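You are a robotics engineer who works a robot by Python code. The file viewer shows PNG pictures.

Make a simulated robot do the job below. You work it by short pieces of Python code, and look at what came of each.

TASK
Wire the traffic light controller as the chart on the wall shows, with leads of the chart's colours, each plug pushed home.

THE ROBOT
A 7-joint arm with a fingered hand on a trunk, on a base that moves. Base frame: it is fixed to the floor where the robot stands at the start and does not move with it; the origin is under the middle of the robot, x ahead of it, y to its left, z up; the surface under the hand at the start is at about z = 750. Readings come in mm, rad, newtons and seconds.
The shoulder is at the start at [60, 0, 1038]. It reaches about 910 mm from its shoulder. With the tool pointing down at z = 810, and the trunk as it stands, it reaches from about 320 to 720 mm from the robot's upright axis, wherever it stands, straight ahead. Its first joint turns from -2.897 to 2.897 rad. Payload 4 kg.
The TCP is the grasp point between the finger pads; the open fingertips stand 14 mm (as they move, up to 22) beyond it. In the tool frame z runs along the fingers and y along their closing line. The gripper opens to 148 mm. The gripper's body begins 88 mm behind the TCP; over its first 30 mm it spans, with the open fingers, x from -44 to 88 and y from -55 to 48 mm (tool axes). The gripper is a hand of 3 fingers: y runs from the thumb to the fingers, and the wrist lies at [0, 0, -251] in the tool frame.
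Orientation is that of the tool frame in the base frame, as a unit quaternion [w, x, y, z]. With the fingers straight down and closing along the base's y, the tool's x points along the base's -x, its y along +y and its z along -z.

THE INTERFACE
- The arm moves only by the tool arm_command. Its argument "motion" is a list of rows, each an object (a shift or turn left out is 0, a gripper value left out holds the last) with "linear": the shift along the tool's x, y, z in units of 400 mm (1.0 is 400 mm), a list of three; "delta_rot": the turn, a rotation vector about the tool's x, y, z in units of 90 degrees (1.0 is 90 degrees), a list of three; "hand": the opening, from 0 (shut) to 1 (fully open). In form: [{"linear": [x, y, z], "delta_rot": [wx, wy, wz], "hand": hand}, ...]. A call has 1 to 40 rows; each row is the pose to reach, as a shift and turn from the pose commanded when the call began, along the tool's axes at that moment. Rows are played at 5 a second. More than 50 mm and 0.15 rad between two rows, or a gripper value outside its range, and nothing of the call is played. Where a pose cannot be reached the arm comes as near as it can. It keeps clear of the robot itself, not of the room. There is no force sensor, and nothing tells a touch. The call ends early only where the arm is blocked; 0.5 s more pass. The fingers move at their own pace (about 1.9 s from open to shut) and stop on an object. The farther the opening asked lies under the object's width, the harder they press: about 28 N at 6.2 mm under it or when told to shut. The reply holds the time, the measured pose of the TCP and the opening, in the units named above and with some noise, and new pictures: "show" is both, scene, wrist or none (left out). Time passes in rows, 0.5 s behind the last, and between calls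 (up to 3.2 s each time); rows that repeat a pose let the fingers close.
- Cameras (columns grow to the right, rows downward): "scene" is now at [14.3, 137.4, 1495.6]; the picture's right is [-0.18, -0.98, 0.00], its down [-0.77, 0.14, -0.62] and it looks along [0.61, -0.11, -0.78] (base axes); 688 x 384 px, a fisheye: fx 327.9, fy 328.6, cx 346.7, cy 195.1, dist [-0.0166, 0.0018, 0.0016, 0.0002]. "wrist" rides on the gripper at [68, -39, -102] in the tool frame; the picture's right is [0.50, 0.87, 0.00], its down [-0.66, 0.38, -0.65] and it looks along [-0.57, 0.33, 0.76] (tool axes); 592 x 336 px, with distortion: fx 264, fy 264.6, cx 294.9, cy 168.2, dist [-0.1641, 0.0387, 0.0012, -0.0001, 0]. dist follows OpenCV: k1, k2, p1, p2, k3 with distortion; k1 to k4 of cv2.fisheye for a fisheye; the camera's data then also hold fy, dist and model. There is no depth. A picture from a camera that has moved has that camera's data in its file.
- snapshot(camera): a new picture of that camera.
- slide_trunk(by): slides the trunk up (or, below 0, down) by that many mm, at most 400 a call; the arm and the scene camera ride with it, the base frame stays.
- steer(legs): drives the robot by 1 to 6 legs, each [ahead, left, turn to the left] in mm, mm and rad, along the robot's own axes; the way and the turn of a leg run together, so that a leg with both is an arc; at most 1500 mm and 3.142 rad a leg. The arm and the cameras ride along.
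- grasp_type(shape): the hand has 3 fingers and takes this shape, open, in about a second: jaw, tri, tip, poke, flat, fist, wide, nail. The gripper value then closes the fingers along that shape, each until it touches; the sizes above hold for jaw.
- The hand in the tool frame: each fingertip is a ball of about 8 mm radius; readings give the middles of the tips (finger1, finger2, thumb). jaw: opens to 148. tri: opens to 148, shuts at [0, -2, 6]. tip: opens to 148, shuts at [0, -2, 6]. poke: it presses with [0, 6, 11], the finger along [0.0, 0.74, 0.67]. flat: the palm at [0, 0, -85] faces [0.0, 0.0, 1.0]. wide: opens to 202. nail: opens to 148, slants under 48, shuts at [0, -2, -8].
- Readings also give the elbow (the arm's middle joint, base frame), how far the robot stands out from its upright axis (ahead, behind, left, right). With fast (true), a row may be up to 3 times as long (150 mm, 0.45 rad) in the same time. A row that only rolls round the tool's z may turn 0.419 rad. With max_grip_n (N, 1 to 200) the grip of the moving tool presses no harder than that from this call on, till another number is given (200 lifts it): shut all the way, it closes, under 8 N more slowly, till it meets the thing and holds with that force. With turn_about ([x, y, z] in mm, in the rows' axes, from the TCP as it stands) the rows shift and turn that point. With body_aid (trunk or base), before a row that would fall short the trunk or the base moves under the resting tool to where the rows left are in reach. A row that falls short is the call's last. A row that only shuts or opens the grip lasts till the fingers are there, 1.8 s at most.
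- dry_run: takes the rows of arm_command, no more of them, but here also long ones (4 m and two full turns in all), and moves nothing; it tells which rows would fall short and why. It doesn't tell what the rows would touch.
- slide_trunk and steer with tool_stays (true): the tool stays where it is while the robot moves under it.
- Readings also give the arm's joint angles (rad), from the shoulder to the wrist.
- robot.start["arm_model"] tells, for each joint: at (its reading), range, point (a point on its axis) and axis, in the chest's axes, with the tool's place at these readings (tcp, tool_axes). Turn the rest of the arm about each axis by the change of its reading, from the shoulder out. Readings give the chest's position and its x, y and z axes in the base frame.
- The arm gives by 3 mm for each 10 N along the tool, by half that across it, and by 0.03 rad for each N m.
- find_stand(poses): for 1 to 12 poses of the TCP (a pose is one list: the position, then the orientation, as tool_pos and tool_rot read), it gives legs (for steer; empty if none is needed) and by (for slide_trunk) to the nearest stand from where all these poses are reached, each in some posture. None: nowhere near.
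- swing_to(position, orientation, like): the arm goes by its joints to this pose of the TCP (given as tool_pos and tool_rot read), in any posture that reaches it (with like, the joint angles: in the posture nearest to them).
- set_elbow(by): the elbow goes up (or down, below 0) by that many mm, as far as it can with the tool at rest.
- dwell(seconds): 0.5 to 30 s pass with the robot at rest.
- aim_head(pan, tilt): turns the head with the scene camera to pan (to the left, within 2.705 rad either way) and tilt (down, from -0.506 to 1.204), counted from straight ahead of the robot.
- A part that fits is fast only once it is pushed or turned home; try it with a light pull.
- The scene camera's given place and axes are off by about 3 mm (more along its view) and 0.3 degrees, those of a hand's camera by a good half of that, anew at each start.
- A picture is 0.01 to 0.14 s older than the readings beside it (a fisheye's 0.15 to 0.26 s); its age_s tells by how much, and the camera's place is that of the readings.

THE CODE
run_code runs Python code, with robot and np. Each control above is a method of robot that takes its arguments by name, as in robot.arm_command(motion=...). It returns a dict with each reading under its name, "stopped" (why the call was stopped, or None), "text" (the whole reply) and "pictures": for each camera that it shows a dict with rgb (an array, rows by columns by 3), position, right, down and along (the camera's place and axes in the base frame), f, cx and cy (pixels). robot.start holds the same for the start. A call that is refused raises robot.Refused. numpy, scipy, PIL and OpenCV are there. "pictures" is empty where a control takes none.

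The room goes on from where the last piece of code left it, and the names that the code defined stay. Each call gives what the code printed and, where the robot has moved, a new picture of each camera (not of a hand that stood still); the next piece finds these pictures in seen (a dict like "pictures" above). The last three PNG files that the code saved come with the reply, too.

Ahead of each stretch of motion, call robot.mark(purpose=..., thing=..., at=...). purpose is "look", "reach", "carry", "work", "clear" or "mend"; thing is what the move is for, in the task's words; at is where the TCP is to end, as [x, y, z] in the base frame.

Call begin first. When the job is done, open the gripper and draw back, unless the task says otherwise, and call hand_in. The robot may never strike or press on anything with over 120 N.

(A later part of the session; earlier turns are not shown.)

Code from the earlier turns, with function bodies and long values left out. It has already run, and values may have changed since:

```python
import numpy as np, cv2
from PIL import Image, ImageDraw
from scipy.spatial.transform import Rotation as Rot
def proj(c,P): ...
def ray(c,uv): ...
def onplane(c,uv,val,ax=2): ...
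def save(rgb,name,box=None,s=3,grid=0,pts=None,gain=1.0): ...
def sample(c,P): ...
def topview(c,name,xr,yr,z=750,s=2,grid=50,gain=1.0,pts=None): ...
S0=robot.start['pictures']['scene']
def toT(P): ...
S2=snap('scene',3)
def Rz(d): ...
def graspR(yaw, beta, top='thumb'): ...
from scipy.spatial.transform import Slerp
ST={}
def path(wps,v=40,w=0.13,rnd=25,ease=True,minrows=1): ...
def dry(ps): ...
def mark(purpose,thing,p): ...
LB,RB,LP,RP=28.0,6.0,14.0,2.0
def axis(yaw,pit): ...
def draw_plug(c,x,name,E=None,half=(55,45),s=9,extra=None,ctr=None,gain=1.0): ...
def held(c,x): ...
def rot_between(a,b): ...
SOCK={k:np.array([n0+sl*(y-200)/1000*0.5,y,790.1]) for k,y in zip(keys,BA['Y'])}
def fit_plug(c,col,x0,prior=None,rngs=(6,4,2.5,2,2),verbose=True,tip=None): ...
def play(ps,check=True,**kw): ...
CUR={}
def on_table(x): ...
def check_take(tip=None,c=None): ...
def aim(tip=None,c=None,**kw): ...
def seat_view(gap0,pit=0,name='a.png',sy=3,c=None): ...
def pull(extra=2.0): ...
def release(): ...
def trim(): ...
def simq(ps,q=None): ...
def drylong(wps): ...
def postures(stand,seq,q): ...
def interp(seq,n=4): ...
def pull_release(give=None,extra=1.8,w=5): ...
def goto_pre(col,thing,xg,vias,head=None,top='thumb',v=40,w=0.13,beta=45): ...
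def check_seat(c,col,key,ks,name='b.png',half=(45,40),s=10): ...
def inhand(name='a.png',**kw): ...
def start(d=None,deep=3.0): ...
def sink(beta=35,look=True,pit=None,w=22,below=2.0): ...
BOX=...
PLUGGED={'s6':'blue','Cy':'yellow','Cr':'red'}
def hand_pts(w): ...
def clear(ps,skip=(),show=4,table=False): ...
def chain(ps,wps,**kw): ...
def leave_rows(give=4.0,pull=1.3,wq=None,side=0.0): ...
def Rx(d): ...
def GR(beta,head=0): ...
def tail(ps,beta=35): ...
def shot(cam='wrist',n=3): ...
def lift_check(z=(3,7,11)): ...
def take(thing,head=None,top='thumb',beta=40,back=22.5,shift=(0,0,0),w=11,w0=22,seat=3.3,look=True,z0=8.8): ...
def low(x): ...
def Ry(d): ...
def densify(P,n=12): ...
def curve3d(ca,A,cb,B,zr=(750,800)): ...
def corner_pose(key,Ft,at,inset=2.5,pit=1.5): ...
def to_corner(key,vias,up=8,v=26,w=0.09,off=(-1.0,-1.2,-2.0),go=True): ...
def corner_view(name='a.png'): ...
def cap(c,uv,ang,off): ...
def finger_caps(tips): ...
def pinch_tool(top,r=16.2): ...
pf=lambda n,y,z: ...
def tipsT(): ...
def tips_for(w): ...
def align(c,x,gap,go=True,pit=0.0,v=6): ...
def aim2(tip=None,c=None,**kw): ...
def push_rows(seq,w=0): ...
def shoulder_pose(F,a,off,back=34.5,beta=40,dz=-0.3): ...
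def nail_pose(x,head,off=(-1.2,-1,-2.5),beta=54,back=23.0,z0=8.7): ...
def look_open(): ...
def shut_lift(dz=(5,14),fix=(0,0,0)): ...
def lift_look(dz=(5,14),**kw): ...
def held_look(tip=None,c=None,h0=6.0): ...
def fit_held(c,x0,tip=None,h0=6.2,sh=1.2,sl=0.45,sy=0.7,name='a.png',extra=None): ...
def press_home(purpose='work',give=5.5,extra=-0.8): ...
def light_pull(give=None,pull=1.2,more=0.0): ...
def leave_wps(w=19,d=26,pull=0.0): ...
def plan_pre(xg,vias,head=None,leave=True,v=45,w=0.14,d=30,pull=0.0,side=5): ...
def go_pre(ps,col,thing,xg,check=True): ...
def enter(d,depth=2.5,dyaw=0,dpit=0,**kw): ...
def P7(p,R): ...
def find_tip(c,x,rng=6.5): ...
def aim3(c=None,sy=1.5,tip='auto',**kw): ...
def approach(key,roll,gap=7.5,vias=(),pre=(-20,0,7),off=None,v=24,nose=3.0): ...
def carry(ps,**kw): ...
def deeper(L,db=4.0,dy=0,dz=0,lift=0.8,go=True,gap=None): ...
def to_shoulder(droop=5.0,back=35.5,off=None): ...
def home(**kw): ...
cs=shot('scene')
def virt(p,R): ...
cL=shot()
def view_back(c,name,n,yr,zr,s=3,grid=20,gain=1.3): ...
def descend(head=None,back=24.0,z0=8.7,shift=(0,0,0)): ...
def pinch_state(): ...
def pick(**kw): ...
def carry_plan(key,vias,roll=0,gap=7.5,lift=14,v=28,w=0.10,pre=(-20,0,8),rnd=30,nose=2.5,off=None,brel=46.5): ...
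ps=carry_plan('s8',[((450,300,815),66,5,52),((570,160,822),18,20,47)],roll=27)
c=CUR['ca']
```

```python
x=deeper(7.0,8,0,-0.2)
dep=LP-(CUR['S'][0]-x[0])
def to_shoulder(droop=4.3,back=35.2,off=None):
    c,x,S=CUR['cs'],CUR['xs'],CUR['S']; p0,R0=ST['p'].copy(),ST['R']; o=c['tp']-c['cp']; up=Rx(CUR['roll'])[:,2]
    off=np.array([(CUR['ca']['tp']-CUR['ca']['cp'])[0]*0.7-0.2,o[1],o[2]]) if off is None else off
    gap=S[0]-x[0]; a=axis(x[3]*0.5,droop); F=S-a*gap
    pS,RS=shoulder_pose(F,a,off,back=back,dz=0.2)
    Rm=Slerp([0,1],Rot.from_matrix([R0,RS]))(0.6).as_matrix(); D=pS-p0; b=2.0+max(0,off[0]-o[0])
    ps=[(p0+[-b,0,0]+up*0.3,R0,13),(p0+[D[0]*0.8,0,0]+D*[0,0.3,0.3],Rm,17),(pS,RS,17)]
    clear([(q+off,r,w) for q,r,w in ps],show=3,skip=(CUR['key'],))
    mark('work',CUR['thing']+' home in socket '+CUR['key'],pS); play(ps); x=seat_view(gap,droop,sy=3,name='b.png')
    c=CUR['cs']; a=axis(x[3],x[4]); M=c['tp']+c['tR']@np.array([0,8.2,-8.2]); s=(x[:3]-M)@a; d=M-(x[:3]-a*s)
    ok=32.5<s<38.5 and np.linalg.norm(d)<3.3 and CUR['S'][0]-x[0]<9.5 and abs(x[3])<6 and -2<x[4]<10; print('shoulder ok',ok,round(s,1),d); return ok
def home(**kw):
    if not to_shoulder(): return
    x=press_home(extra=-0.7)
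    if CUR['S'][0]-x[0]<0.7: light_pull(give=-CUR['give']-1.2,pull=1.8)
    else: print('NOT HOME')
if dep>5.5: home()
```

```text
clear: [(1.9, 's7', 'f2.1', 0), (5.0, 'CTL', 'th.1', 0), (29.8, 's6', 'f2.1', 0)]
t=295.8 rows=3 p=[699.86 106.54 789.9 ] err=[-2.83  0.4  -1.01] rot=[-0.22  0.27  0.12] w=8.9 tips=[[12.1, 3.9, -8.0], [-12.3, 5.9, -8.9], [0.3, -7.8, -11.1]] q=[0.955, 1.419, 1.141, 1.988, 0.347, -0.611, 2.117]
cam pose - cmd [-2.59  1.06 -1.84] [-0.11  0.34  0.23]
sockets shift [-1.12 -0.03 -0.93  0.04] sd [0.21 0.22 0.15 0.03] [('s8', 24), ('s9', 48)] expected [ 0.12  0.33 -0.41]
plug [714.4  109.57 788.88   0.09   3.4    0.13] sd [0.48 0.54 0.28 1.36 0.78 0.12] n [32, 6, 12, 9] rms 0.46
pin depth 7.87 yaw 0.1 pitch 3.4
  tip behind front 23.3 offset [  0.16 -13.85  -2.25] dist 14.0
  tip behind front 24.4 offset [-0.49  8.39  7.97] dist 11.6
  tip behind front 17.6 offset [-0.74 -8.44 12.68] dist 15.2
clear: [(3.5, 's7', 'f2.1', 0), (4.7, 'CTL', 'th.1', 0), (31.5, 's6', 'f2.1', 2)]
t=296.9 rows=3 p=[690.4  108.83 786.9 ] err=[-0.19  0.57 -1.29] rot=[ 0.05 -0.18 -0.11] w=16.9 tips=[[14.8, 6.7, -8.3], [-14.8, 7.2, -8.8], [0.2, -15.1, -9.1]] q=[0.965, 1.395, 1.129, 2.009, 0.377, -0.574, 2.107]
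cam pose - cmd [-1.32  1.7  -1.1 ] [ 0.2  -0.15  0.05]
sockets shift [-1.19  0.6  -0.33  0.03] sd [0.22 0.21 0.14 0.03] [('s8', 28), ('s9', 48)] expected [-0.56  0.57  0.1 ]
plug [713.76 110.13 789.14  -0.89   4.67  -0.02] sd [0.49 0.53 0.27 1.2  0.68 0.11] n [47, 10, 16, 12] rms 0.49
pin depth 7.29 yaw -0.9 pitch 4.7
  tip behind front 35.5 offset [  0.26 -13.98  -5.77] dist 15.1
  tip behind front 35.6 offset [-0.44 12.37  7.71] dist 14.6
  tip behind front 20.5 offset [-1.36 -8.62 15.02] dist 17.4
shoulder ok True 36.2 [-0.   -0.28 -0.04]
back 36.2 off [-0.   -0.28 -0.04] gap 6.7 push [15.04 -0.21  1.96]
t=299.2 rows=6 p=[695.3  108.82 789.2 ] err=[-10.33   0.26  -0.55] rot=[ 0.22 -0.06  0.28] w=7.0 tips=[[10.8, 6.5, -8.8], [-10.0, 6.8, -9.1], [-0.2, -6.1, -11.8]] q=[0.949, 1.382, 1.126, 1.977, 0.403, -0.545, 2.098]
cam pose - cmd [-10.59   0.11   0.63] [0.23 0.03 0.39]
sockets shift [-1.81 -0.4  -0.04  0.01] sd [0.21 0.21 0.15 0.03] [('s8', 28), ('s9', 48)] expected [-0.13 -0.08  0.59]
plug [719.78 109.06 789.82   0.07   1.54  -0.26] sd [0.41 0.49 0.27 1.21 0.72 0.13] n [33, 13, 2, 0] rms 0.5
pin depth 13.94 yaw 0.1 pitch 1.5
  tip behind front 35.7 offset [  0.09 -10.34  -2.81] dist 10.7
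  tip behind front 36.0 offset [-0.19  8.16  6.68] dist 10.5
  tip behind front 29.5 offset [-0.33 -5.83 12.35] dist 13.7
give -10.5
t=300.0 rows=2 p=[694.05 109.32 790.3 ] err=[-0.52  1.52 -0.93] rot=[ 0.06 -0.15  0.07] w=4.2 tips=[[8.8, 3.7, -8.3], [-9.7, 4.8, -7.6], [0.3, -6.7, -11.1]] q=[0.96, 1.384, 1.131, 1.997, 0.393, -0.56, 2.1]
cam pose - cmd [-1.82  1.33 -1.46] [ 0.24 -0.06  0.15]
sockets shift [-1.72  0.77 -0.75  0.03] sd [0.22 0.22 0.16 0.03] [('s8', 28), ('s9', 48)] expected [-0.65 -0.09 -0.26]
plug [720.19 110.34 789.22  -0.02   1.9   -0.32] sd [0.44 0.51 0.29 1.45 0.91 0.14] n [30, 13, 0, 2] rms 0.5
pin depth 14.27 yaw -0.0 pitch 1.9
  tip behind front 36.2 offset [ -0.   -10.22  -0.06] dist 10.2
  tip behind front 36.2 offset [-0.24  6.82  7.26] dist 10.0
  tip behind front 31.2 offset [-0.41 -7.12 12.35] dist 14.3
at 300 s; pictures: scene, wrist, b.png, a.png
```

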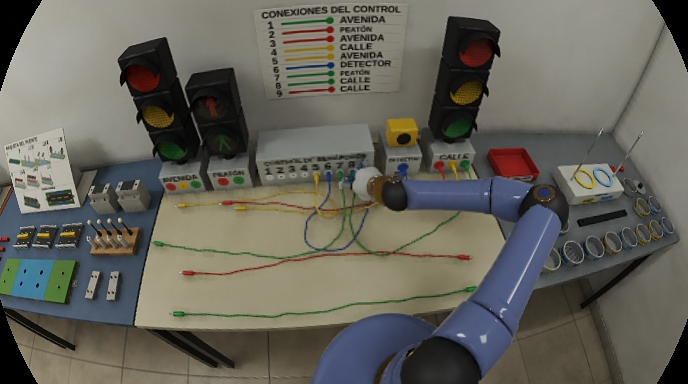

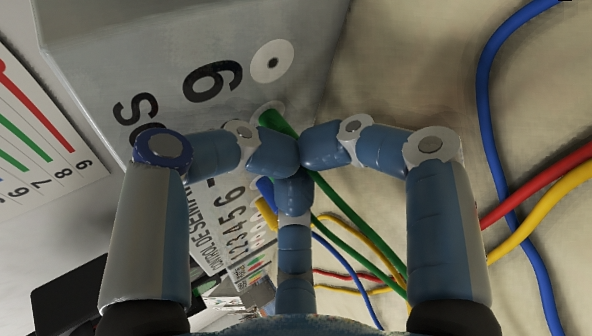

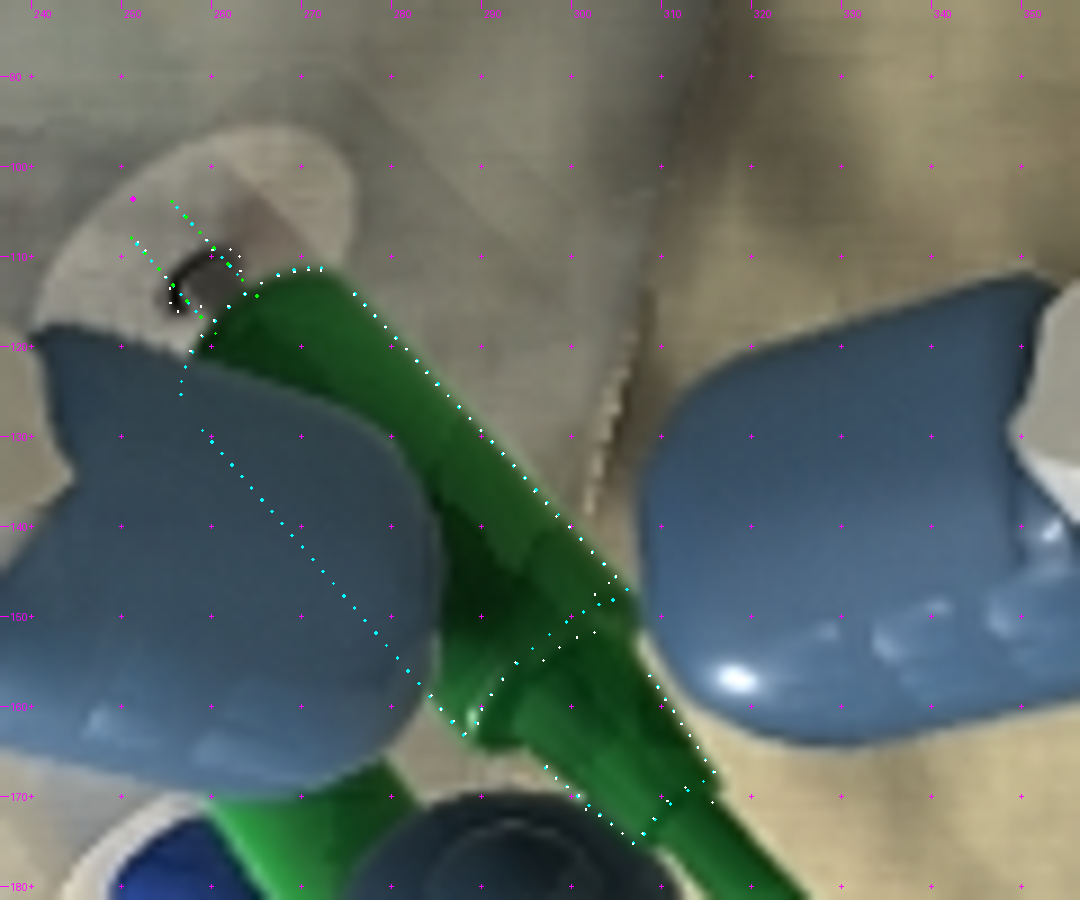

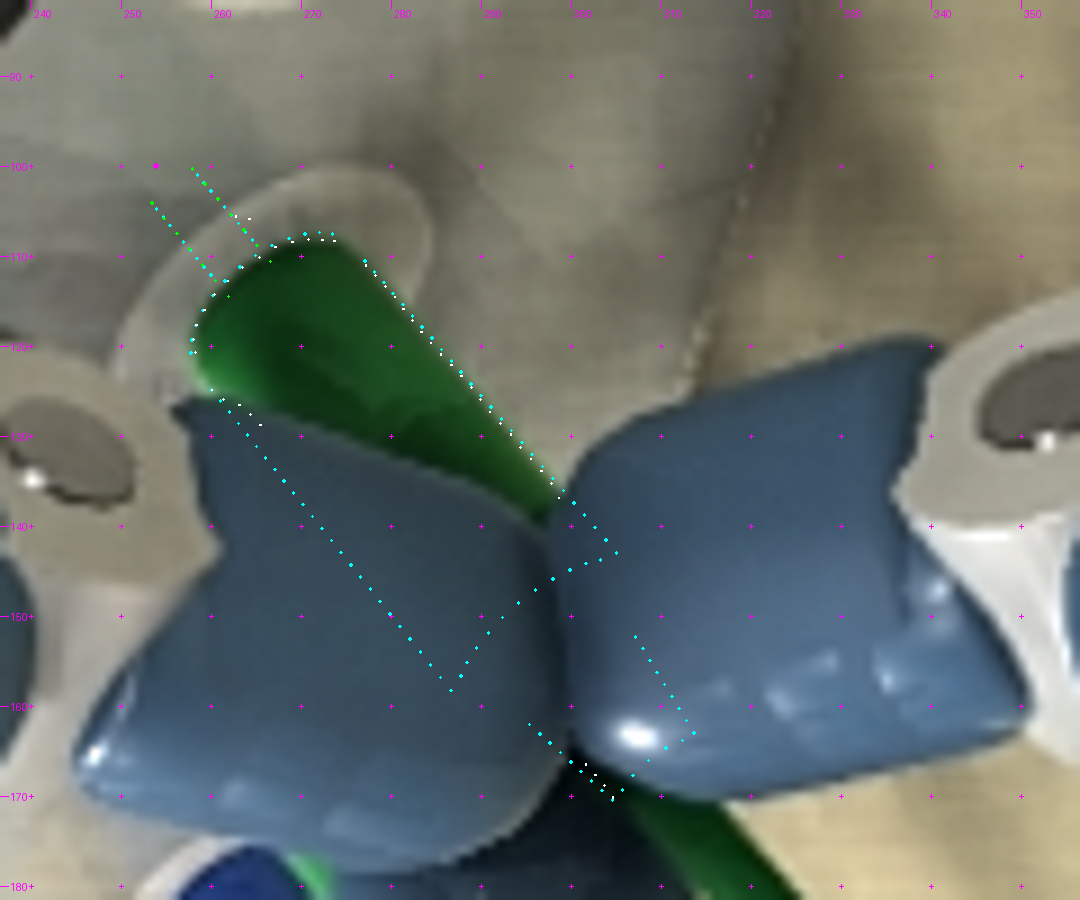

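```python
def press_home(purpose='work',give=6.3):
    c,x,S=CUR['cs'],CUR['xs'],CUR['S']
    a=axis(x[3],x[4]); M=c['tp']+c['tR']@np.array([0,8.2,-8.2]); s=(x[:3]-M)@a; d=M-(x[:3]-a*s)
    gap=S[0]-x[0]; R=ST['R']; p0=ST['p'].copy(); up=Rx(CUR['roll'])[:,2]
    bk=min(0,s-34.8); p1=p0-d-up*0.5+[bk,0,0]; s1=s-bk
    Mend=S-axis(0,1.5)*(s1-0.8-give)-up*(0.18*give+0.5)
    pE=p0+(Mend-M)
    print('back',round(s,1),'off',d,'gap',round(gap,1),'push',pE-p1)
    L=pE[0]-p1[0]; n=int(np.ceil(L/3.2))
    if np.linalg.norm(p1-p0)>1.2: ps=[(p1,R,ST['w']),(p1,R,0)]
    else: ps=[(p0,R,0)]
    lev=(pE-p1)*[0,1,1]+up*0.18*give
    for k in range(1,n+1):
        f=k/n; g=max(0,1-(1-f)*L/give)
        ps.append((p1+[L*f,0,0]+lev*min(1,2*f)-up*0.18*give*g,R,0))
    mark(purpose,CUR['thing']+' home in socket '+CUR['key'],pE); play(ps,max_grip_n=16)
    x=seat_view(0.2,1.5,sy=1.5); c=CUR['cs']; CUR['give']=(0.5*(c['tp']+c['rp'])-c['cp'])[0]; print('give',round(CUR['give'],1)); return x
def home(**kw):
    if not to_shoulder(): return
    x=press_home()
    if CUR['S'][0]-x[0]<0.7: light_pull(give=-CUR['give']-1.2,pull=1.8)
    else: print('NOT HOME')
def clearv(p,R,w=22,box=None):
    P,Rr,N=hand_pts(w); X=p+P@R.T; out=[]
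    for k,b in (box or BOX).items():
        lo,hi=np.array(b[0::2]),np.array(b[1::2]); q=np.maximum(lo-X,X-hi); d=np.linalg.norm(np.maximum(q,0),axis=1)+np.minimum(q.max(1),0)-Rr
        out.append((round(float(d.min()),1),k,N[int(d.argmin())]))
    return sorted(out)
SHO=toT(ST['rd']['chest position'])+[60,0,0]; print(SHO)
tg=np.array([[890,-125,750],[890,-175,750],[890,-50,750],[855,-120,750],[930,-120,750],[855,-99,835],[855,-141,835.]])
best=[]
for h in (-90,-60,-30,0,30):
  for r in (-40,-20,0):
    for b in (40,50,60,70,80):
      R=Rz(h)@Rx(r)@graspR(0,b,'thumb')
      for n in (760,790,820,850,880):
        for y in (-100,-70,-40,-10):
          for z in (930,960,990):
            p=np.array([n,y,z],float)
            if np.linalg.norm(p-R[:,2]*251-SHO)>645: continue
            v=virt(p,R); 
            if v['position'][0]<800: continue
            uv=proj(v,tg); D=(tg-v['position']); ca=(D@v['along'])/np.linalg.norm(D,axis=1)
            if ca.min()<0.6 or uv[:,1].max()>108 or uv[:,1].min()<8 or uv[:,0].min()<20 or uv[:,0].max()>570: continue
            cl=clearv(p,R)[0]
            if cl[0]<25: continue
            best.append((round(v['position'][0]-0.5*v['position'][2]),h,r,b,n,y,z,cl,np.round(v['position']).tolist()))
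for b_ in sorted(best,reverse=True)[:12]: print(b_)
```

```text
[  95.99   64.84 1033.8 ]
(305, 30, -20, 60, 850, -10, 960, (41.3, 'btn', 'f2.1'), [848.0, -42.0, 1086.0])
(291, 30, -20, 70, 820, -40, 960, (41.8, 'btn', 'f2.1'), [835.0, -62.0, 1087.0])
(289, 0, -20, 60, 850, -10, 960, (41.0, 'wall', 'th.2'), [833.0, -36.0, 1086.0])
(286, 30, -40, 80, 820, -10, 960, (37.9, 'btn', 'f2.1'), [829.0, 16.0, 1087.0])
(286, 30, -40, 80, 820, -40, 960, (32.7, 'btn', 'f2.1'), [829.0, -14.0, 1087.0])
(283, 0, 0, 40, 880, -10, 990, (27.1, 'wall', 'th.1'), [826.0, -78.0, 1087.0])
(276, 30, -20, 70, 820, -10, 990, (74.5, 'btn', 'f2.1'), [835.0, -32.0, 1117.0])
(276, 30, -20, 70, 820, -40, 990, (49.3, 'hCAL', 'f1.2'), [835.0, -62.0, 1117.0])
(275, 30, -20, 60, 820, -10, 960, (41.3, 'btn', 'f2.1'), [818.0, -42.0, 1086.0])
(275, 30, -20, 60, 820, -40, 960, (37.5, 'btn', 'f2.1'), [818.0, -72.0, 1086.0])
(271, 30, -40, 80, 820, -10, 990, (65.8, 'btn', 'f2.1'), [829.0, 16.0, 1117.0])
(262, 30, -20, 50, 820, -10, 960, (36.6, 'btn', 'f2.1'), [803.0, -52.0, 1082.0])
at 300 s; pictures: none, as the robot has not moved
```

```python
RL=Rz(15)@Rx(-20)@graspR(0,60,'thumb'); pL=np.array([838,-28,968.])
r1,wp=leave_wps(); r1=r1+[(0.5*(r1[-1][0]+wp[0]),wp[1],20)]
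ps=r1+chain(r1,[(wp[0],wp[1],22),(np.array([655,75,890.]),Rx(14)@graspR(0,46,'thumb'),22),(np.array([725,15,972.]),Rz(7)@Rx(-5)@graspR(0,53,'thumb'),22),(pL,RL,22)],v=40,w=0.14,rnd=35)
clear(ps[4:],table=True); dry(ps); Q=simq(ps); print(Q.min(0),Q.max(0))
mark('clear',CUR['thing'],ps[3][0]); play(ps[:4]); PLUGGED['s8']='green'
check_seat(shot(),'green','s8',['s9'])
mark('look','third red lead behind the boxes',pL); play(ps[4:])
cR=shot(); save(cR['rgb'],'w.png',s=2.4,gain=1.5)
topview(cR,'t.png',(700,960),(-320,120),z=754,s=3,grid=20,gain=1.6)
```

```text
clear: [(22.5, 'CTL', 'th.1', 0), (46.6, 'btn', 'f2.1', 9), (54.5, 's7', 'f2.0', 0), (57.7, 'table', 'f1.1', 0)]
14 rows; every row is in reach
fingertips at the last pose, as now bent (base frame): [[768.0, -319.0, 975.0], [769.0, -301.0, 968.0], [777.0, -309.0, 979.0]]
[ 0.52  0.63  0.91  0.95  0.42 -0.99  0.07  0.  ] [ 1.03  1.4   1.2   2.1   1.94 -0.26  2.07  0.  ]
t=301.2 rows=4 p=[683.34  99.32 808.5 ] err=[-1.08  0.51 -1.35] rot=[-0.05 -0.28 -0.16] w=20.9 tips=[[16.2, 8.8, -8.1], [-16.8, 10.5, -8.4], [0.2, -18.6, -7.8]] q=[1.0, 1.325, 1.148, 2.051, 0.428, -0.557, 2.1]
cam pose - cmd [-0.29  0.3  -1.26] [ 0.03 -0.3  -0.04]
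sockets shift [ 0.26 -0.42 -0.14 -0.  ] sd [0.44 0.38 0.36 0.05] [('s9', 48)] expected [ 0.4  -0.1   0.04]
plug [722.21 108.95 789.95  -1.32   1.74  -0.05] sd [0.3  0.29 0.2  0.87 0.6  0.08] n [56, 13, 11, 0] rms 0.44
s8 gap to the face -0.3
t=304.1 rows=10 p=[838.21 -25.74 966.3 ] err=[ 0.21  2.26 -1.7 ] rot=[ 0.2  -0.16 -0.13] w=21.2 tips=[[16.2, 8.8, -8.1], [-16.8, 10.5, -8.4], [0.2, -18.6, -7.8]] q=[-0.173, 0.944, -0.604, 0.958, 0.527, 0.74, 2.456]
cam pose - cmd [-1.72  1.8  -2.09] [ 0.21  0.08 -0.02]
at 304 s; pictures: scene, wrist, b.png, w.png, t.png
```

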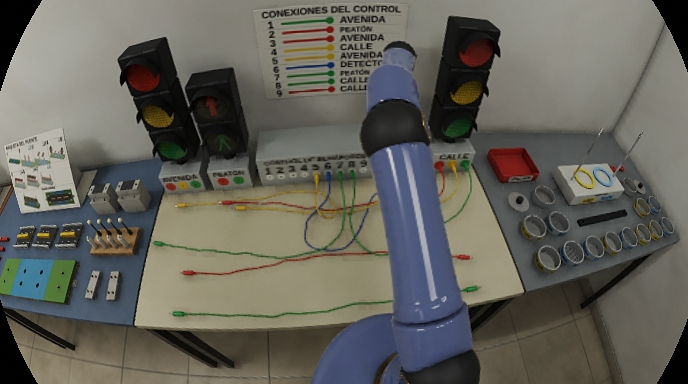

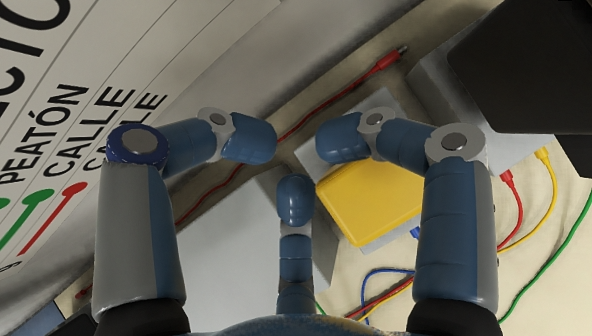

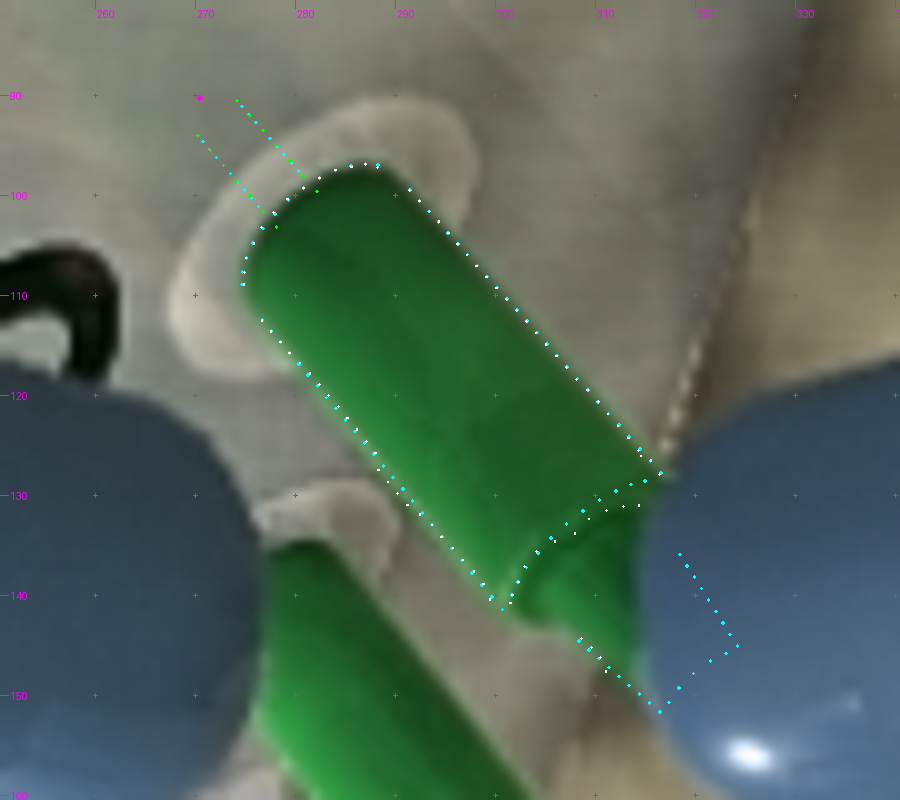

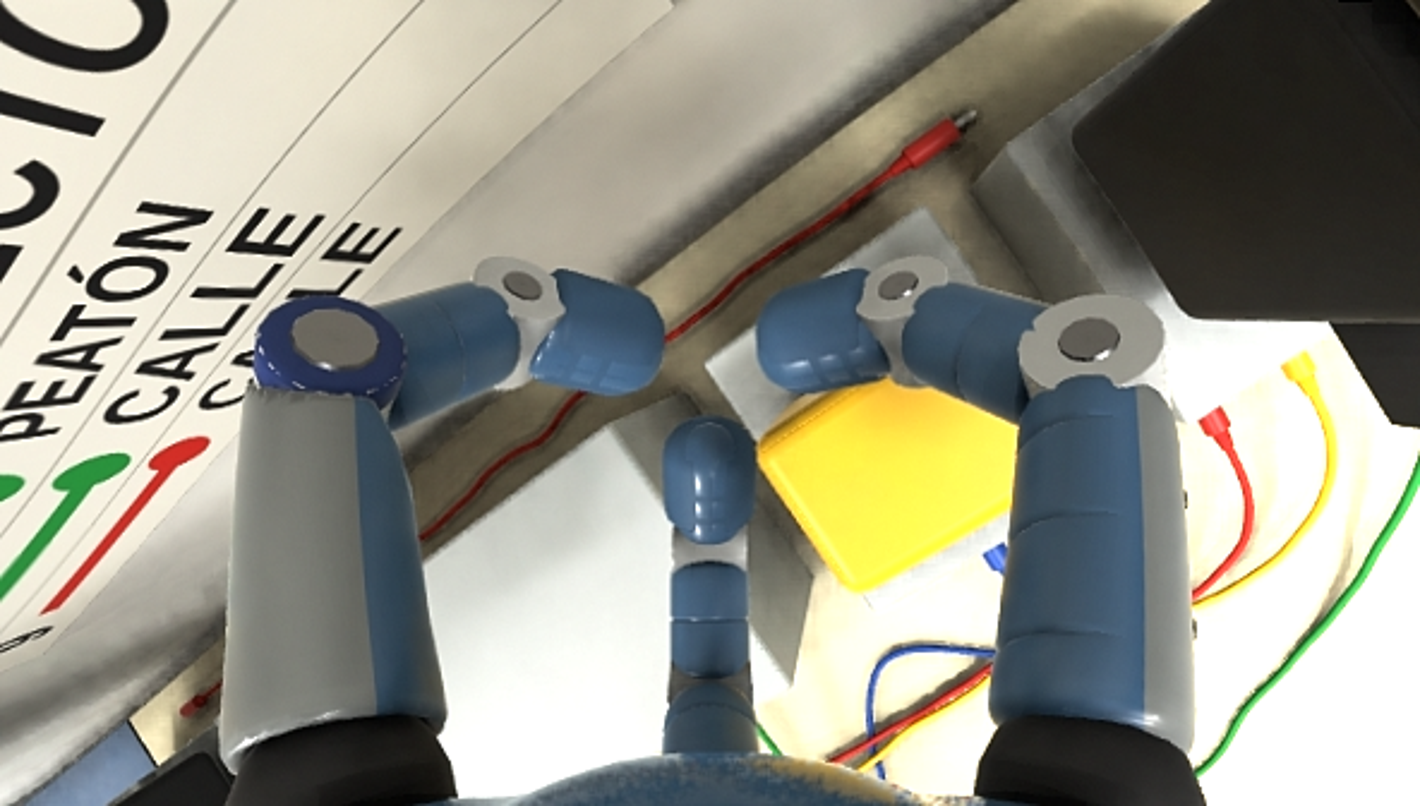

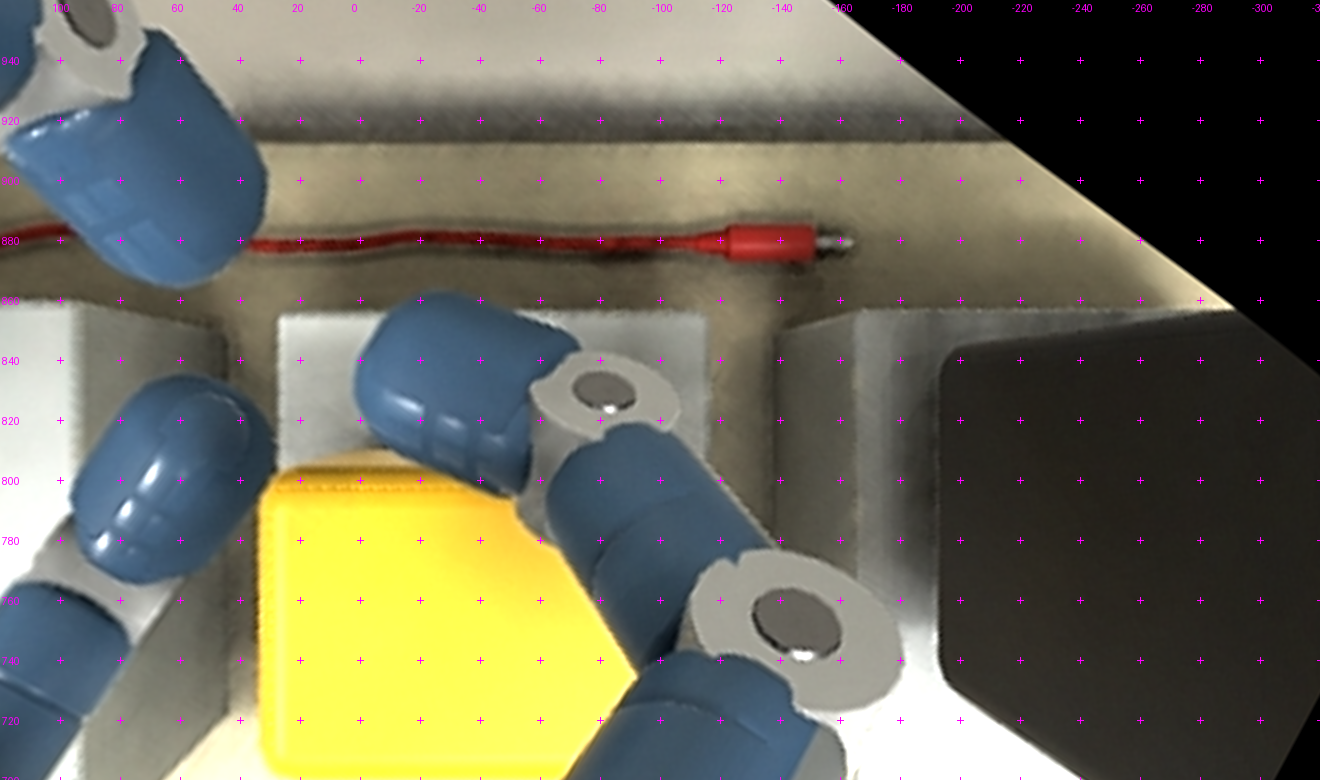

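```python
def tri(*obs):
    A=np.zeros((3,3)); b=np.zeros(3); L=[]
    for c,uv in obs:
        d=np.asarray(ray(c,uv)).reshape(-1,3)[0]; d=d/np.linalg.norm(d); M=np.eye(3)-np.outer(d,d); A+=M; b+=M@c['position']; L.append((M,c['position']))
    P=np.linalg.solve(A,b); print(P,'res',[round(float(np.linalg.norm(M@(P-o))),1) for M,o in L]); return P
print(cR['position'])
cs2=cs  # scene picture before the arm hid the chart
save(cs2['rgb'],'s.png',box=(330,50,500,190),s=8,grid=10,gain=1.2)
save(cR['rgb'],'w1.png',box=(0,0,300,290),s=4,grid=20,gain=1.2)
save(cR['rgb'],'w2.png',box=(280,0,592,270),s=4,grid=20,gain=1.4)
```

```text
[ 826.39  -56.76 1091.96]
at 304 s; pictures: s.png, w1.png, w2.png
```

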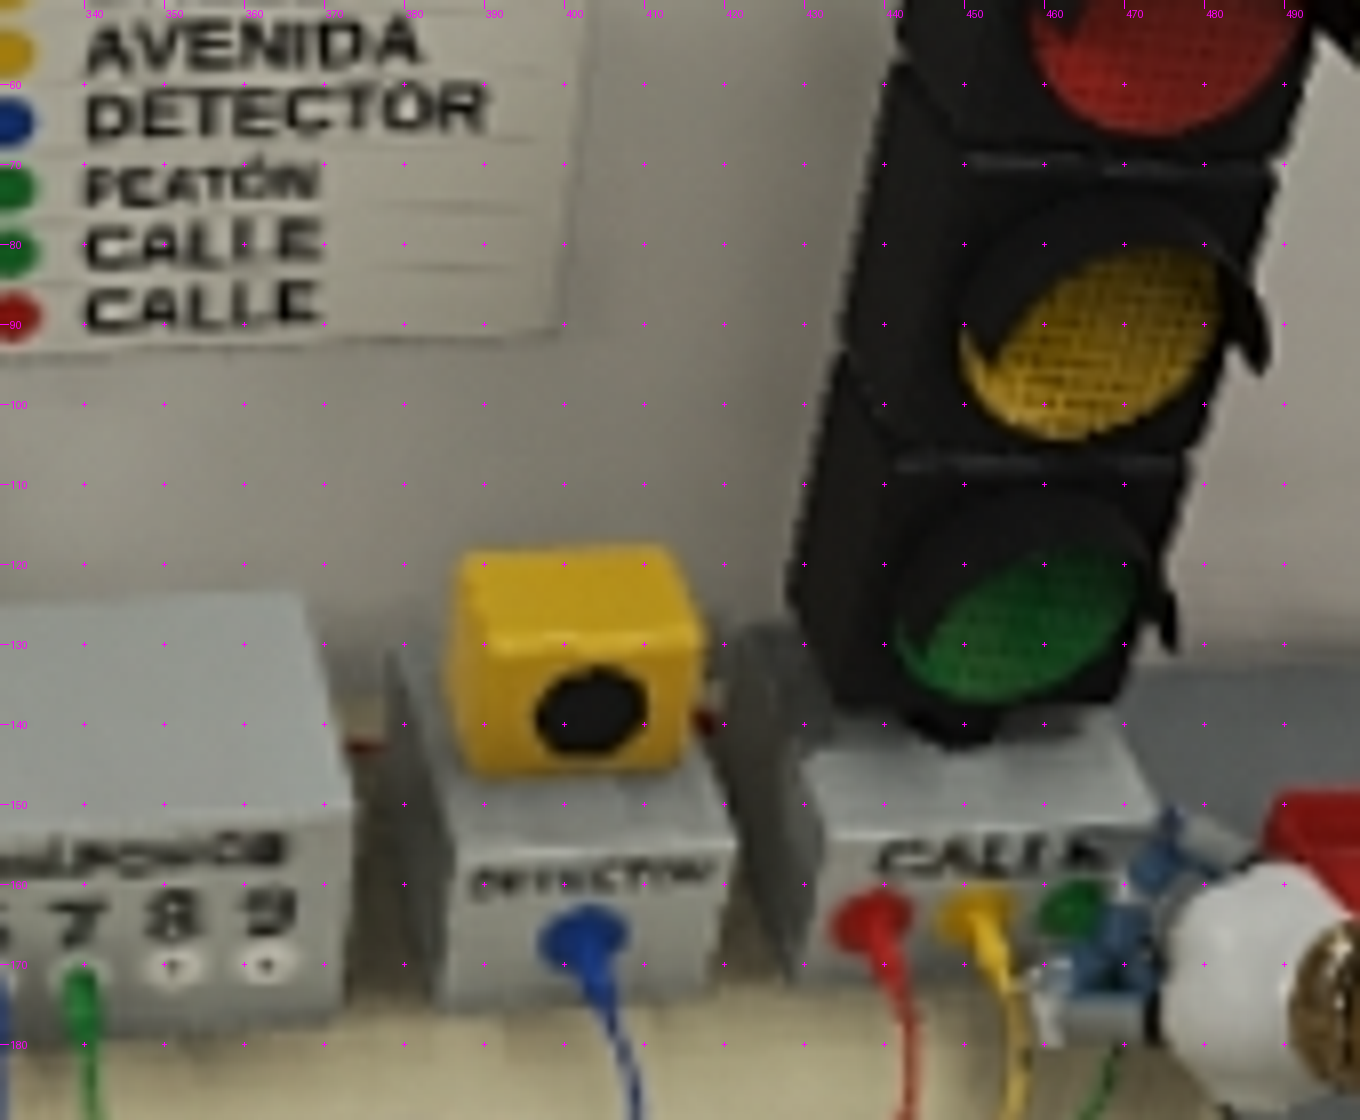

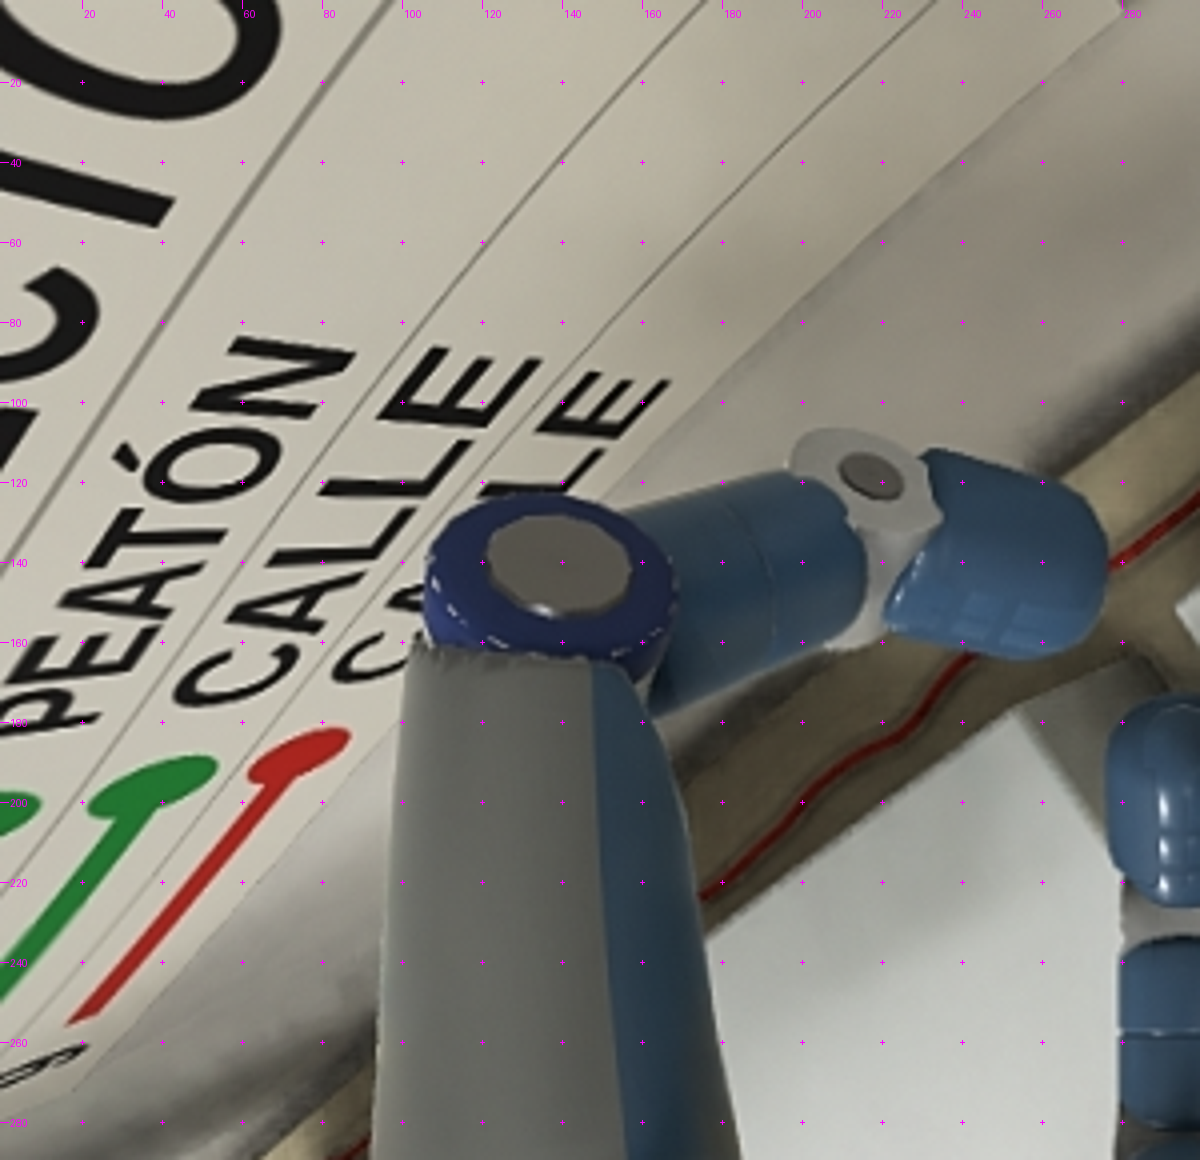

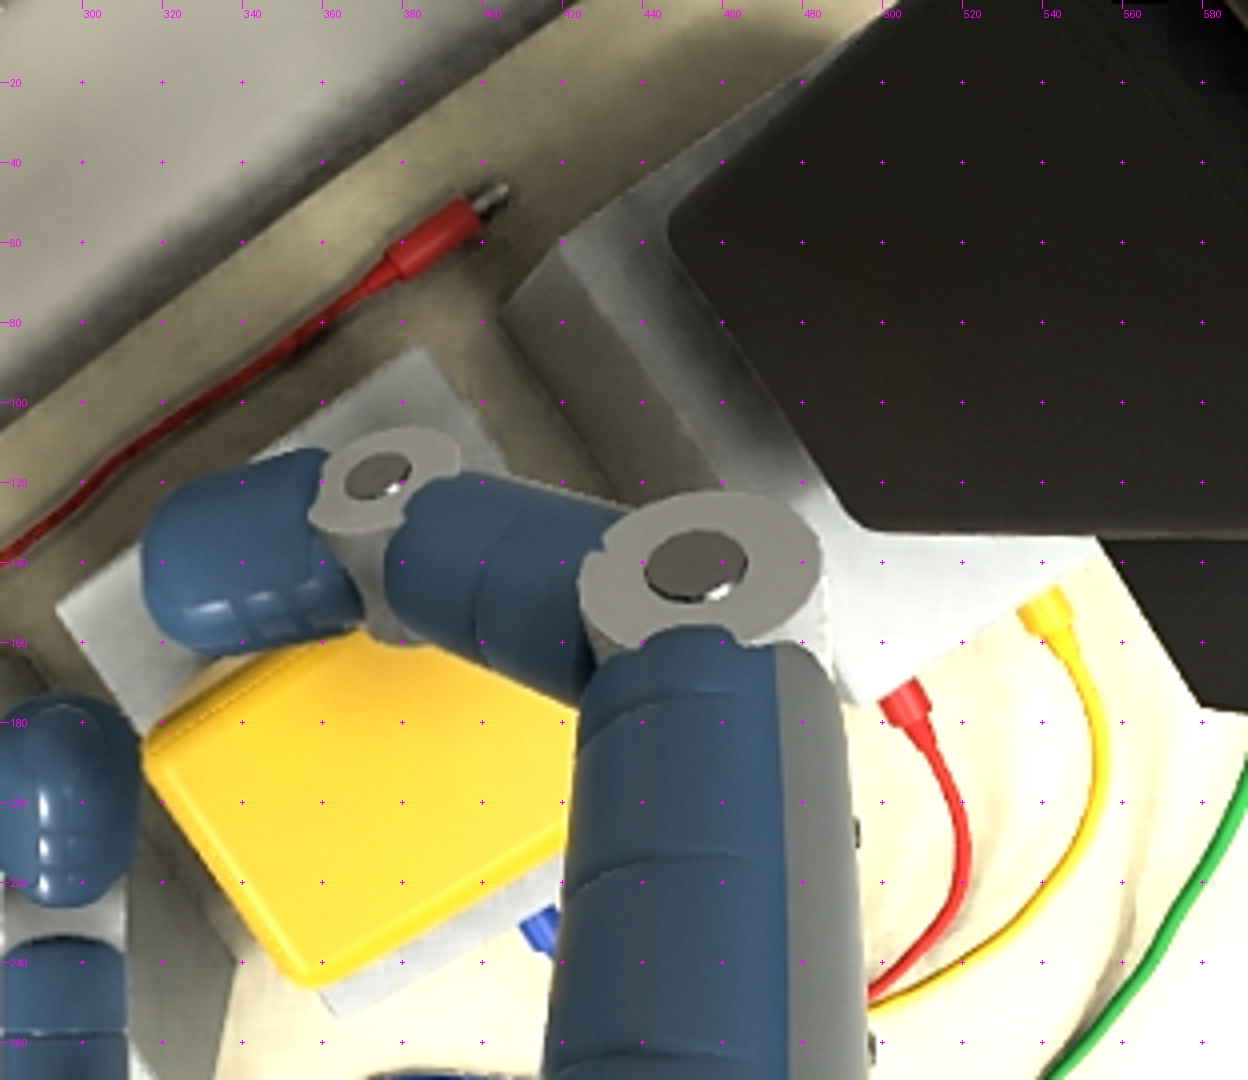

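```python
print('red dot 9'); tri((cR,(74,188.5)),(cs2,(331,89)))
print('green dot 8'); tri((cR,(37.5,196)),(cs2,(330.7,81)))
print('chart corner'); tri((cR,(281,5)),(cs2,(399,91.3)))
print('CTL top back right'); tri((cR,(253,177)),(cs2,(367,123.8)))
print('DET top back left'); tri((cR,(293.5,151.5)),(cs2,(378,131)))
print('DET top front left'); tri((cR,(364,253.5)),(cs2,(386.5,155.3)))
print('btn top back left'); tri((cR,(318,191)),(cs2,(387.5,118.3)))
print('btn top front left'); tri((cR,(356,244)),(cs2,(391.5,129.5)))
print('CAL top back left'); tri((cR,(420,58.5)),(cs2,(420.5,128.5)))
print('CAL top front left'); tri((cR,(494,176)),(cs2,(432,153.5)))
print('lamp bottom back left'); tri((cR,(446,57)),(cs2,(427.5,123)))
print('lamp bottom front left'); tri((cR,(495,131.5)),(cs2,(434,137.5)))
print(onplane(cR,(385,86),835),onplane(cR,(404,77),750),onplane(cR,(420,58.5),835),onplane(cR,(293.5,151.5),835))
print(onplane(cs2,(413,117.7),905),onplane(cs2,(417,129),905))
x3,E=fit_plug(cR,'red',np.array([879,-151,756.1,-90,0]),prior=lambda x:[(x[2]-756.1)/0.5,x[4]/0.7],rngs=(3,2,1.5)); draw_plug(cR,x3,'a.png',E,half=(35,30),s=12,gain=1.6,ctr=proj(cR,x3[:3]+[0,10,0])[0]);
```

```text
red dot 9
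[922.73 151.57 950.33] res [0.7, 0.7]
green dot 8
[923.15 151.88 979.2 ] res [0.8, 0.8]
chart corner
[916.93 -64.19 936.08] res [0.1, 0.1]
CTL top back right
[848.47  46.73 862.22] res [0.1, 0.1]
DET top back left
[848.53   8.71 830.04] res [0.9, 0.9]
DET top front left
[724.11   6.01 839.83] res [1.3, 1.3]
btn top back left
[809.24  -8.28 909.52] res [2.0, 2.0]
btn top front left
[760.49  -9.49 906.37] res [1.1, 1.1]
CAL top back left
[ 850.65 -138.04  832.56] res [4.2, 4.2]
CAL top front left
[ 723.29 -136.    838.65] res [2.1, 2.1]
lamp bottom back left
[ 836.15 -148.49  865.97] res [0.6, 0.6]
lamp bottom front left
[ 764.57 -148.21  865.79] res [0.5, 0.5]
[[ 847.8  -101.05  835.  ]] [[ 850.45 -140.79  750.  ]] [[ 849.91 -141.64  835.  ]] [[847.71   6.63 835.  ]]
[[815.05 -87.65 905.  ]] [[760.3  -85.33 905.  ]]
plug [ 878.56 -149.72  756.08  -90.81    0.01   -0.15] sd [0.19 0.24 0.5  0.47 0.69 0.07] n [70, 13, 16, 13] rms 0.5
at 304 s; pictures: a.png
```

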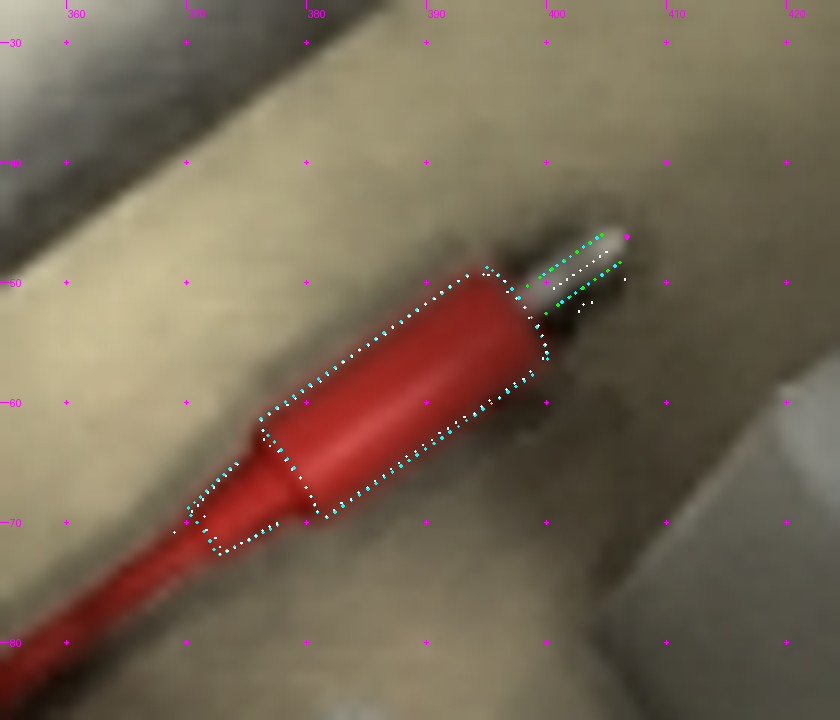

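```python
def planeview(c,name,O,U,V,ur,vr,s=3,grid=20,gain=1.2):
    us=np.arange(ur[0],ur[1],1/s); vs=np.arange(vr[1],vr[0],-1/s)
    P=np.asarray(O)[None,None]+us[None,:,None]*np.asarray(U)+vs[:,None,None]*np.asarray(V)
    im=Image.fromarray(np.clip(sample(c,P)*gain,0,255).astype(np.uint8)); D=ImageDraw.Draw(im)
    for u in range(int(np.ceil(ur[0]/grid))*grid,int(ur[1]),grid):
        D.text(((u-ur[0])*s-8,2),str(u),fill=(255,0,255))
        for v in range(int(np.ceil(vr[0]/grid))*grid,int(vr[1]),grid):
            X,Y=(u-ur[0])*s,(vr[1]-v)*s; D.line([X-2,Y,X+2,Y],fill=(255,0,255)); D.line([X,Y-2,X,Y+2],fill=(255,0,255))
    for v in range(int(np.ceil(vr[0]/grid))*grid,int(vr[1]),grid): D.text((2,(vr[1]-v)*s-5),str(v),fill=(255,0,255))
    im.save(name)
O=np.array([293.2,-183.6,1079.7]); h=O-S0['position']; h[2]=0; h/=np.linalg.norm(h); U=np.array([h[1],-h[0],0]); print(U)
planeview(S0,'v.png',O,U,[0,0,1],(-150,200),(-20,330),s=3)
print(robot.start['tool_pos'],S0['position'])
```

```text
[-0.75 -0.66  0.  ]
[293.2, -183.6, 1079.7] [  14.3  137.4 1495.6]
at 304 s; pictures: v.png
```

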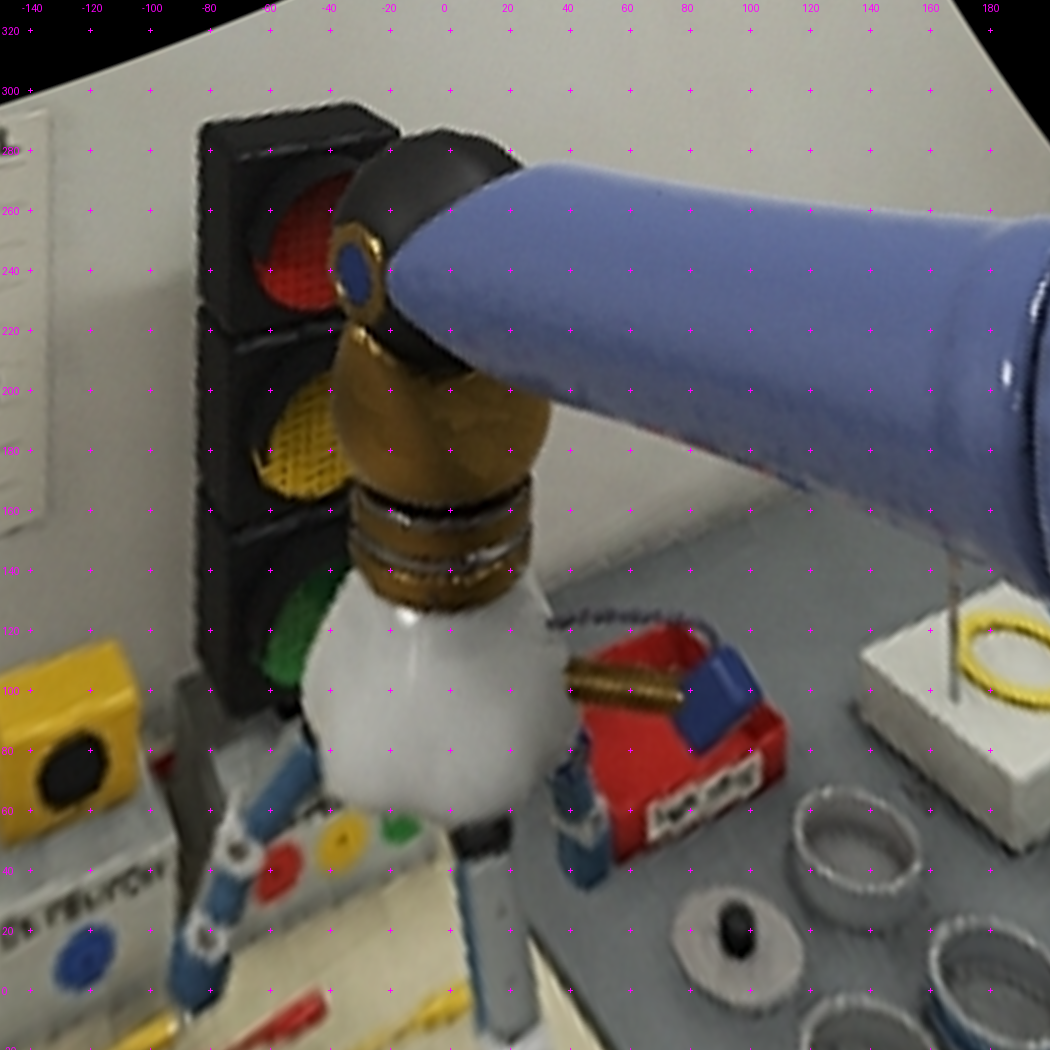

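```python
planeview(S2,'v.png',[0,0,815],[0,-1,0],[1,0,0],(-350,350),(-200,380),s=1.8,grid=50)
save(S2['rgb'],'s.png',s=2)
c=cL; view_back(cL,'v2.png',140,(-100,260),(620,800),s=4,grid=10)
```

```text
at 304 s; pictures: v.png, s.png, v2.png
```

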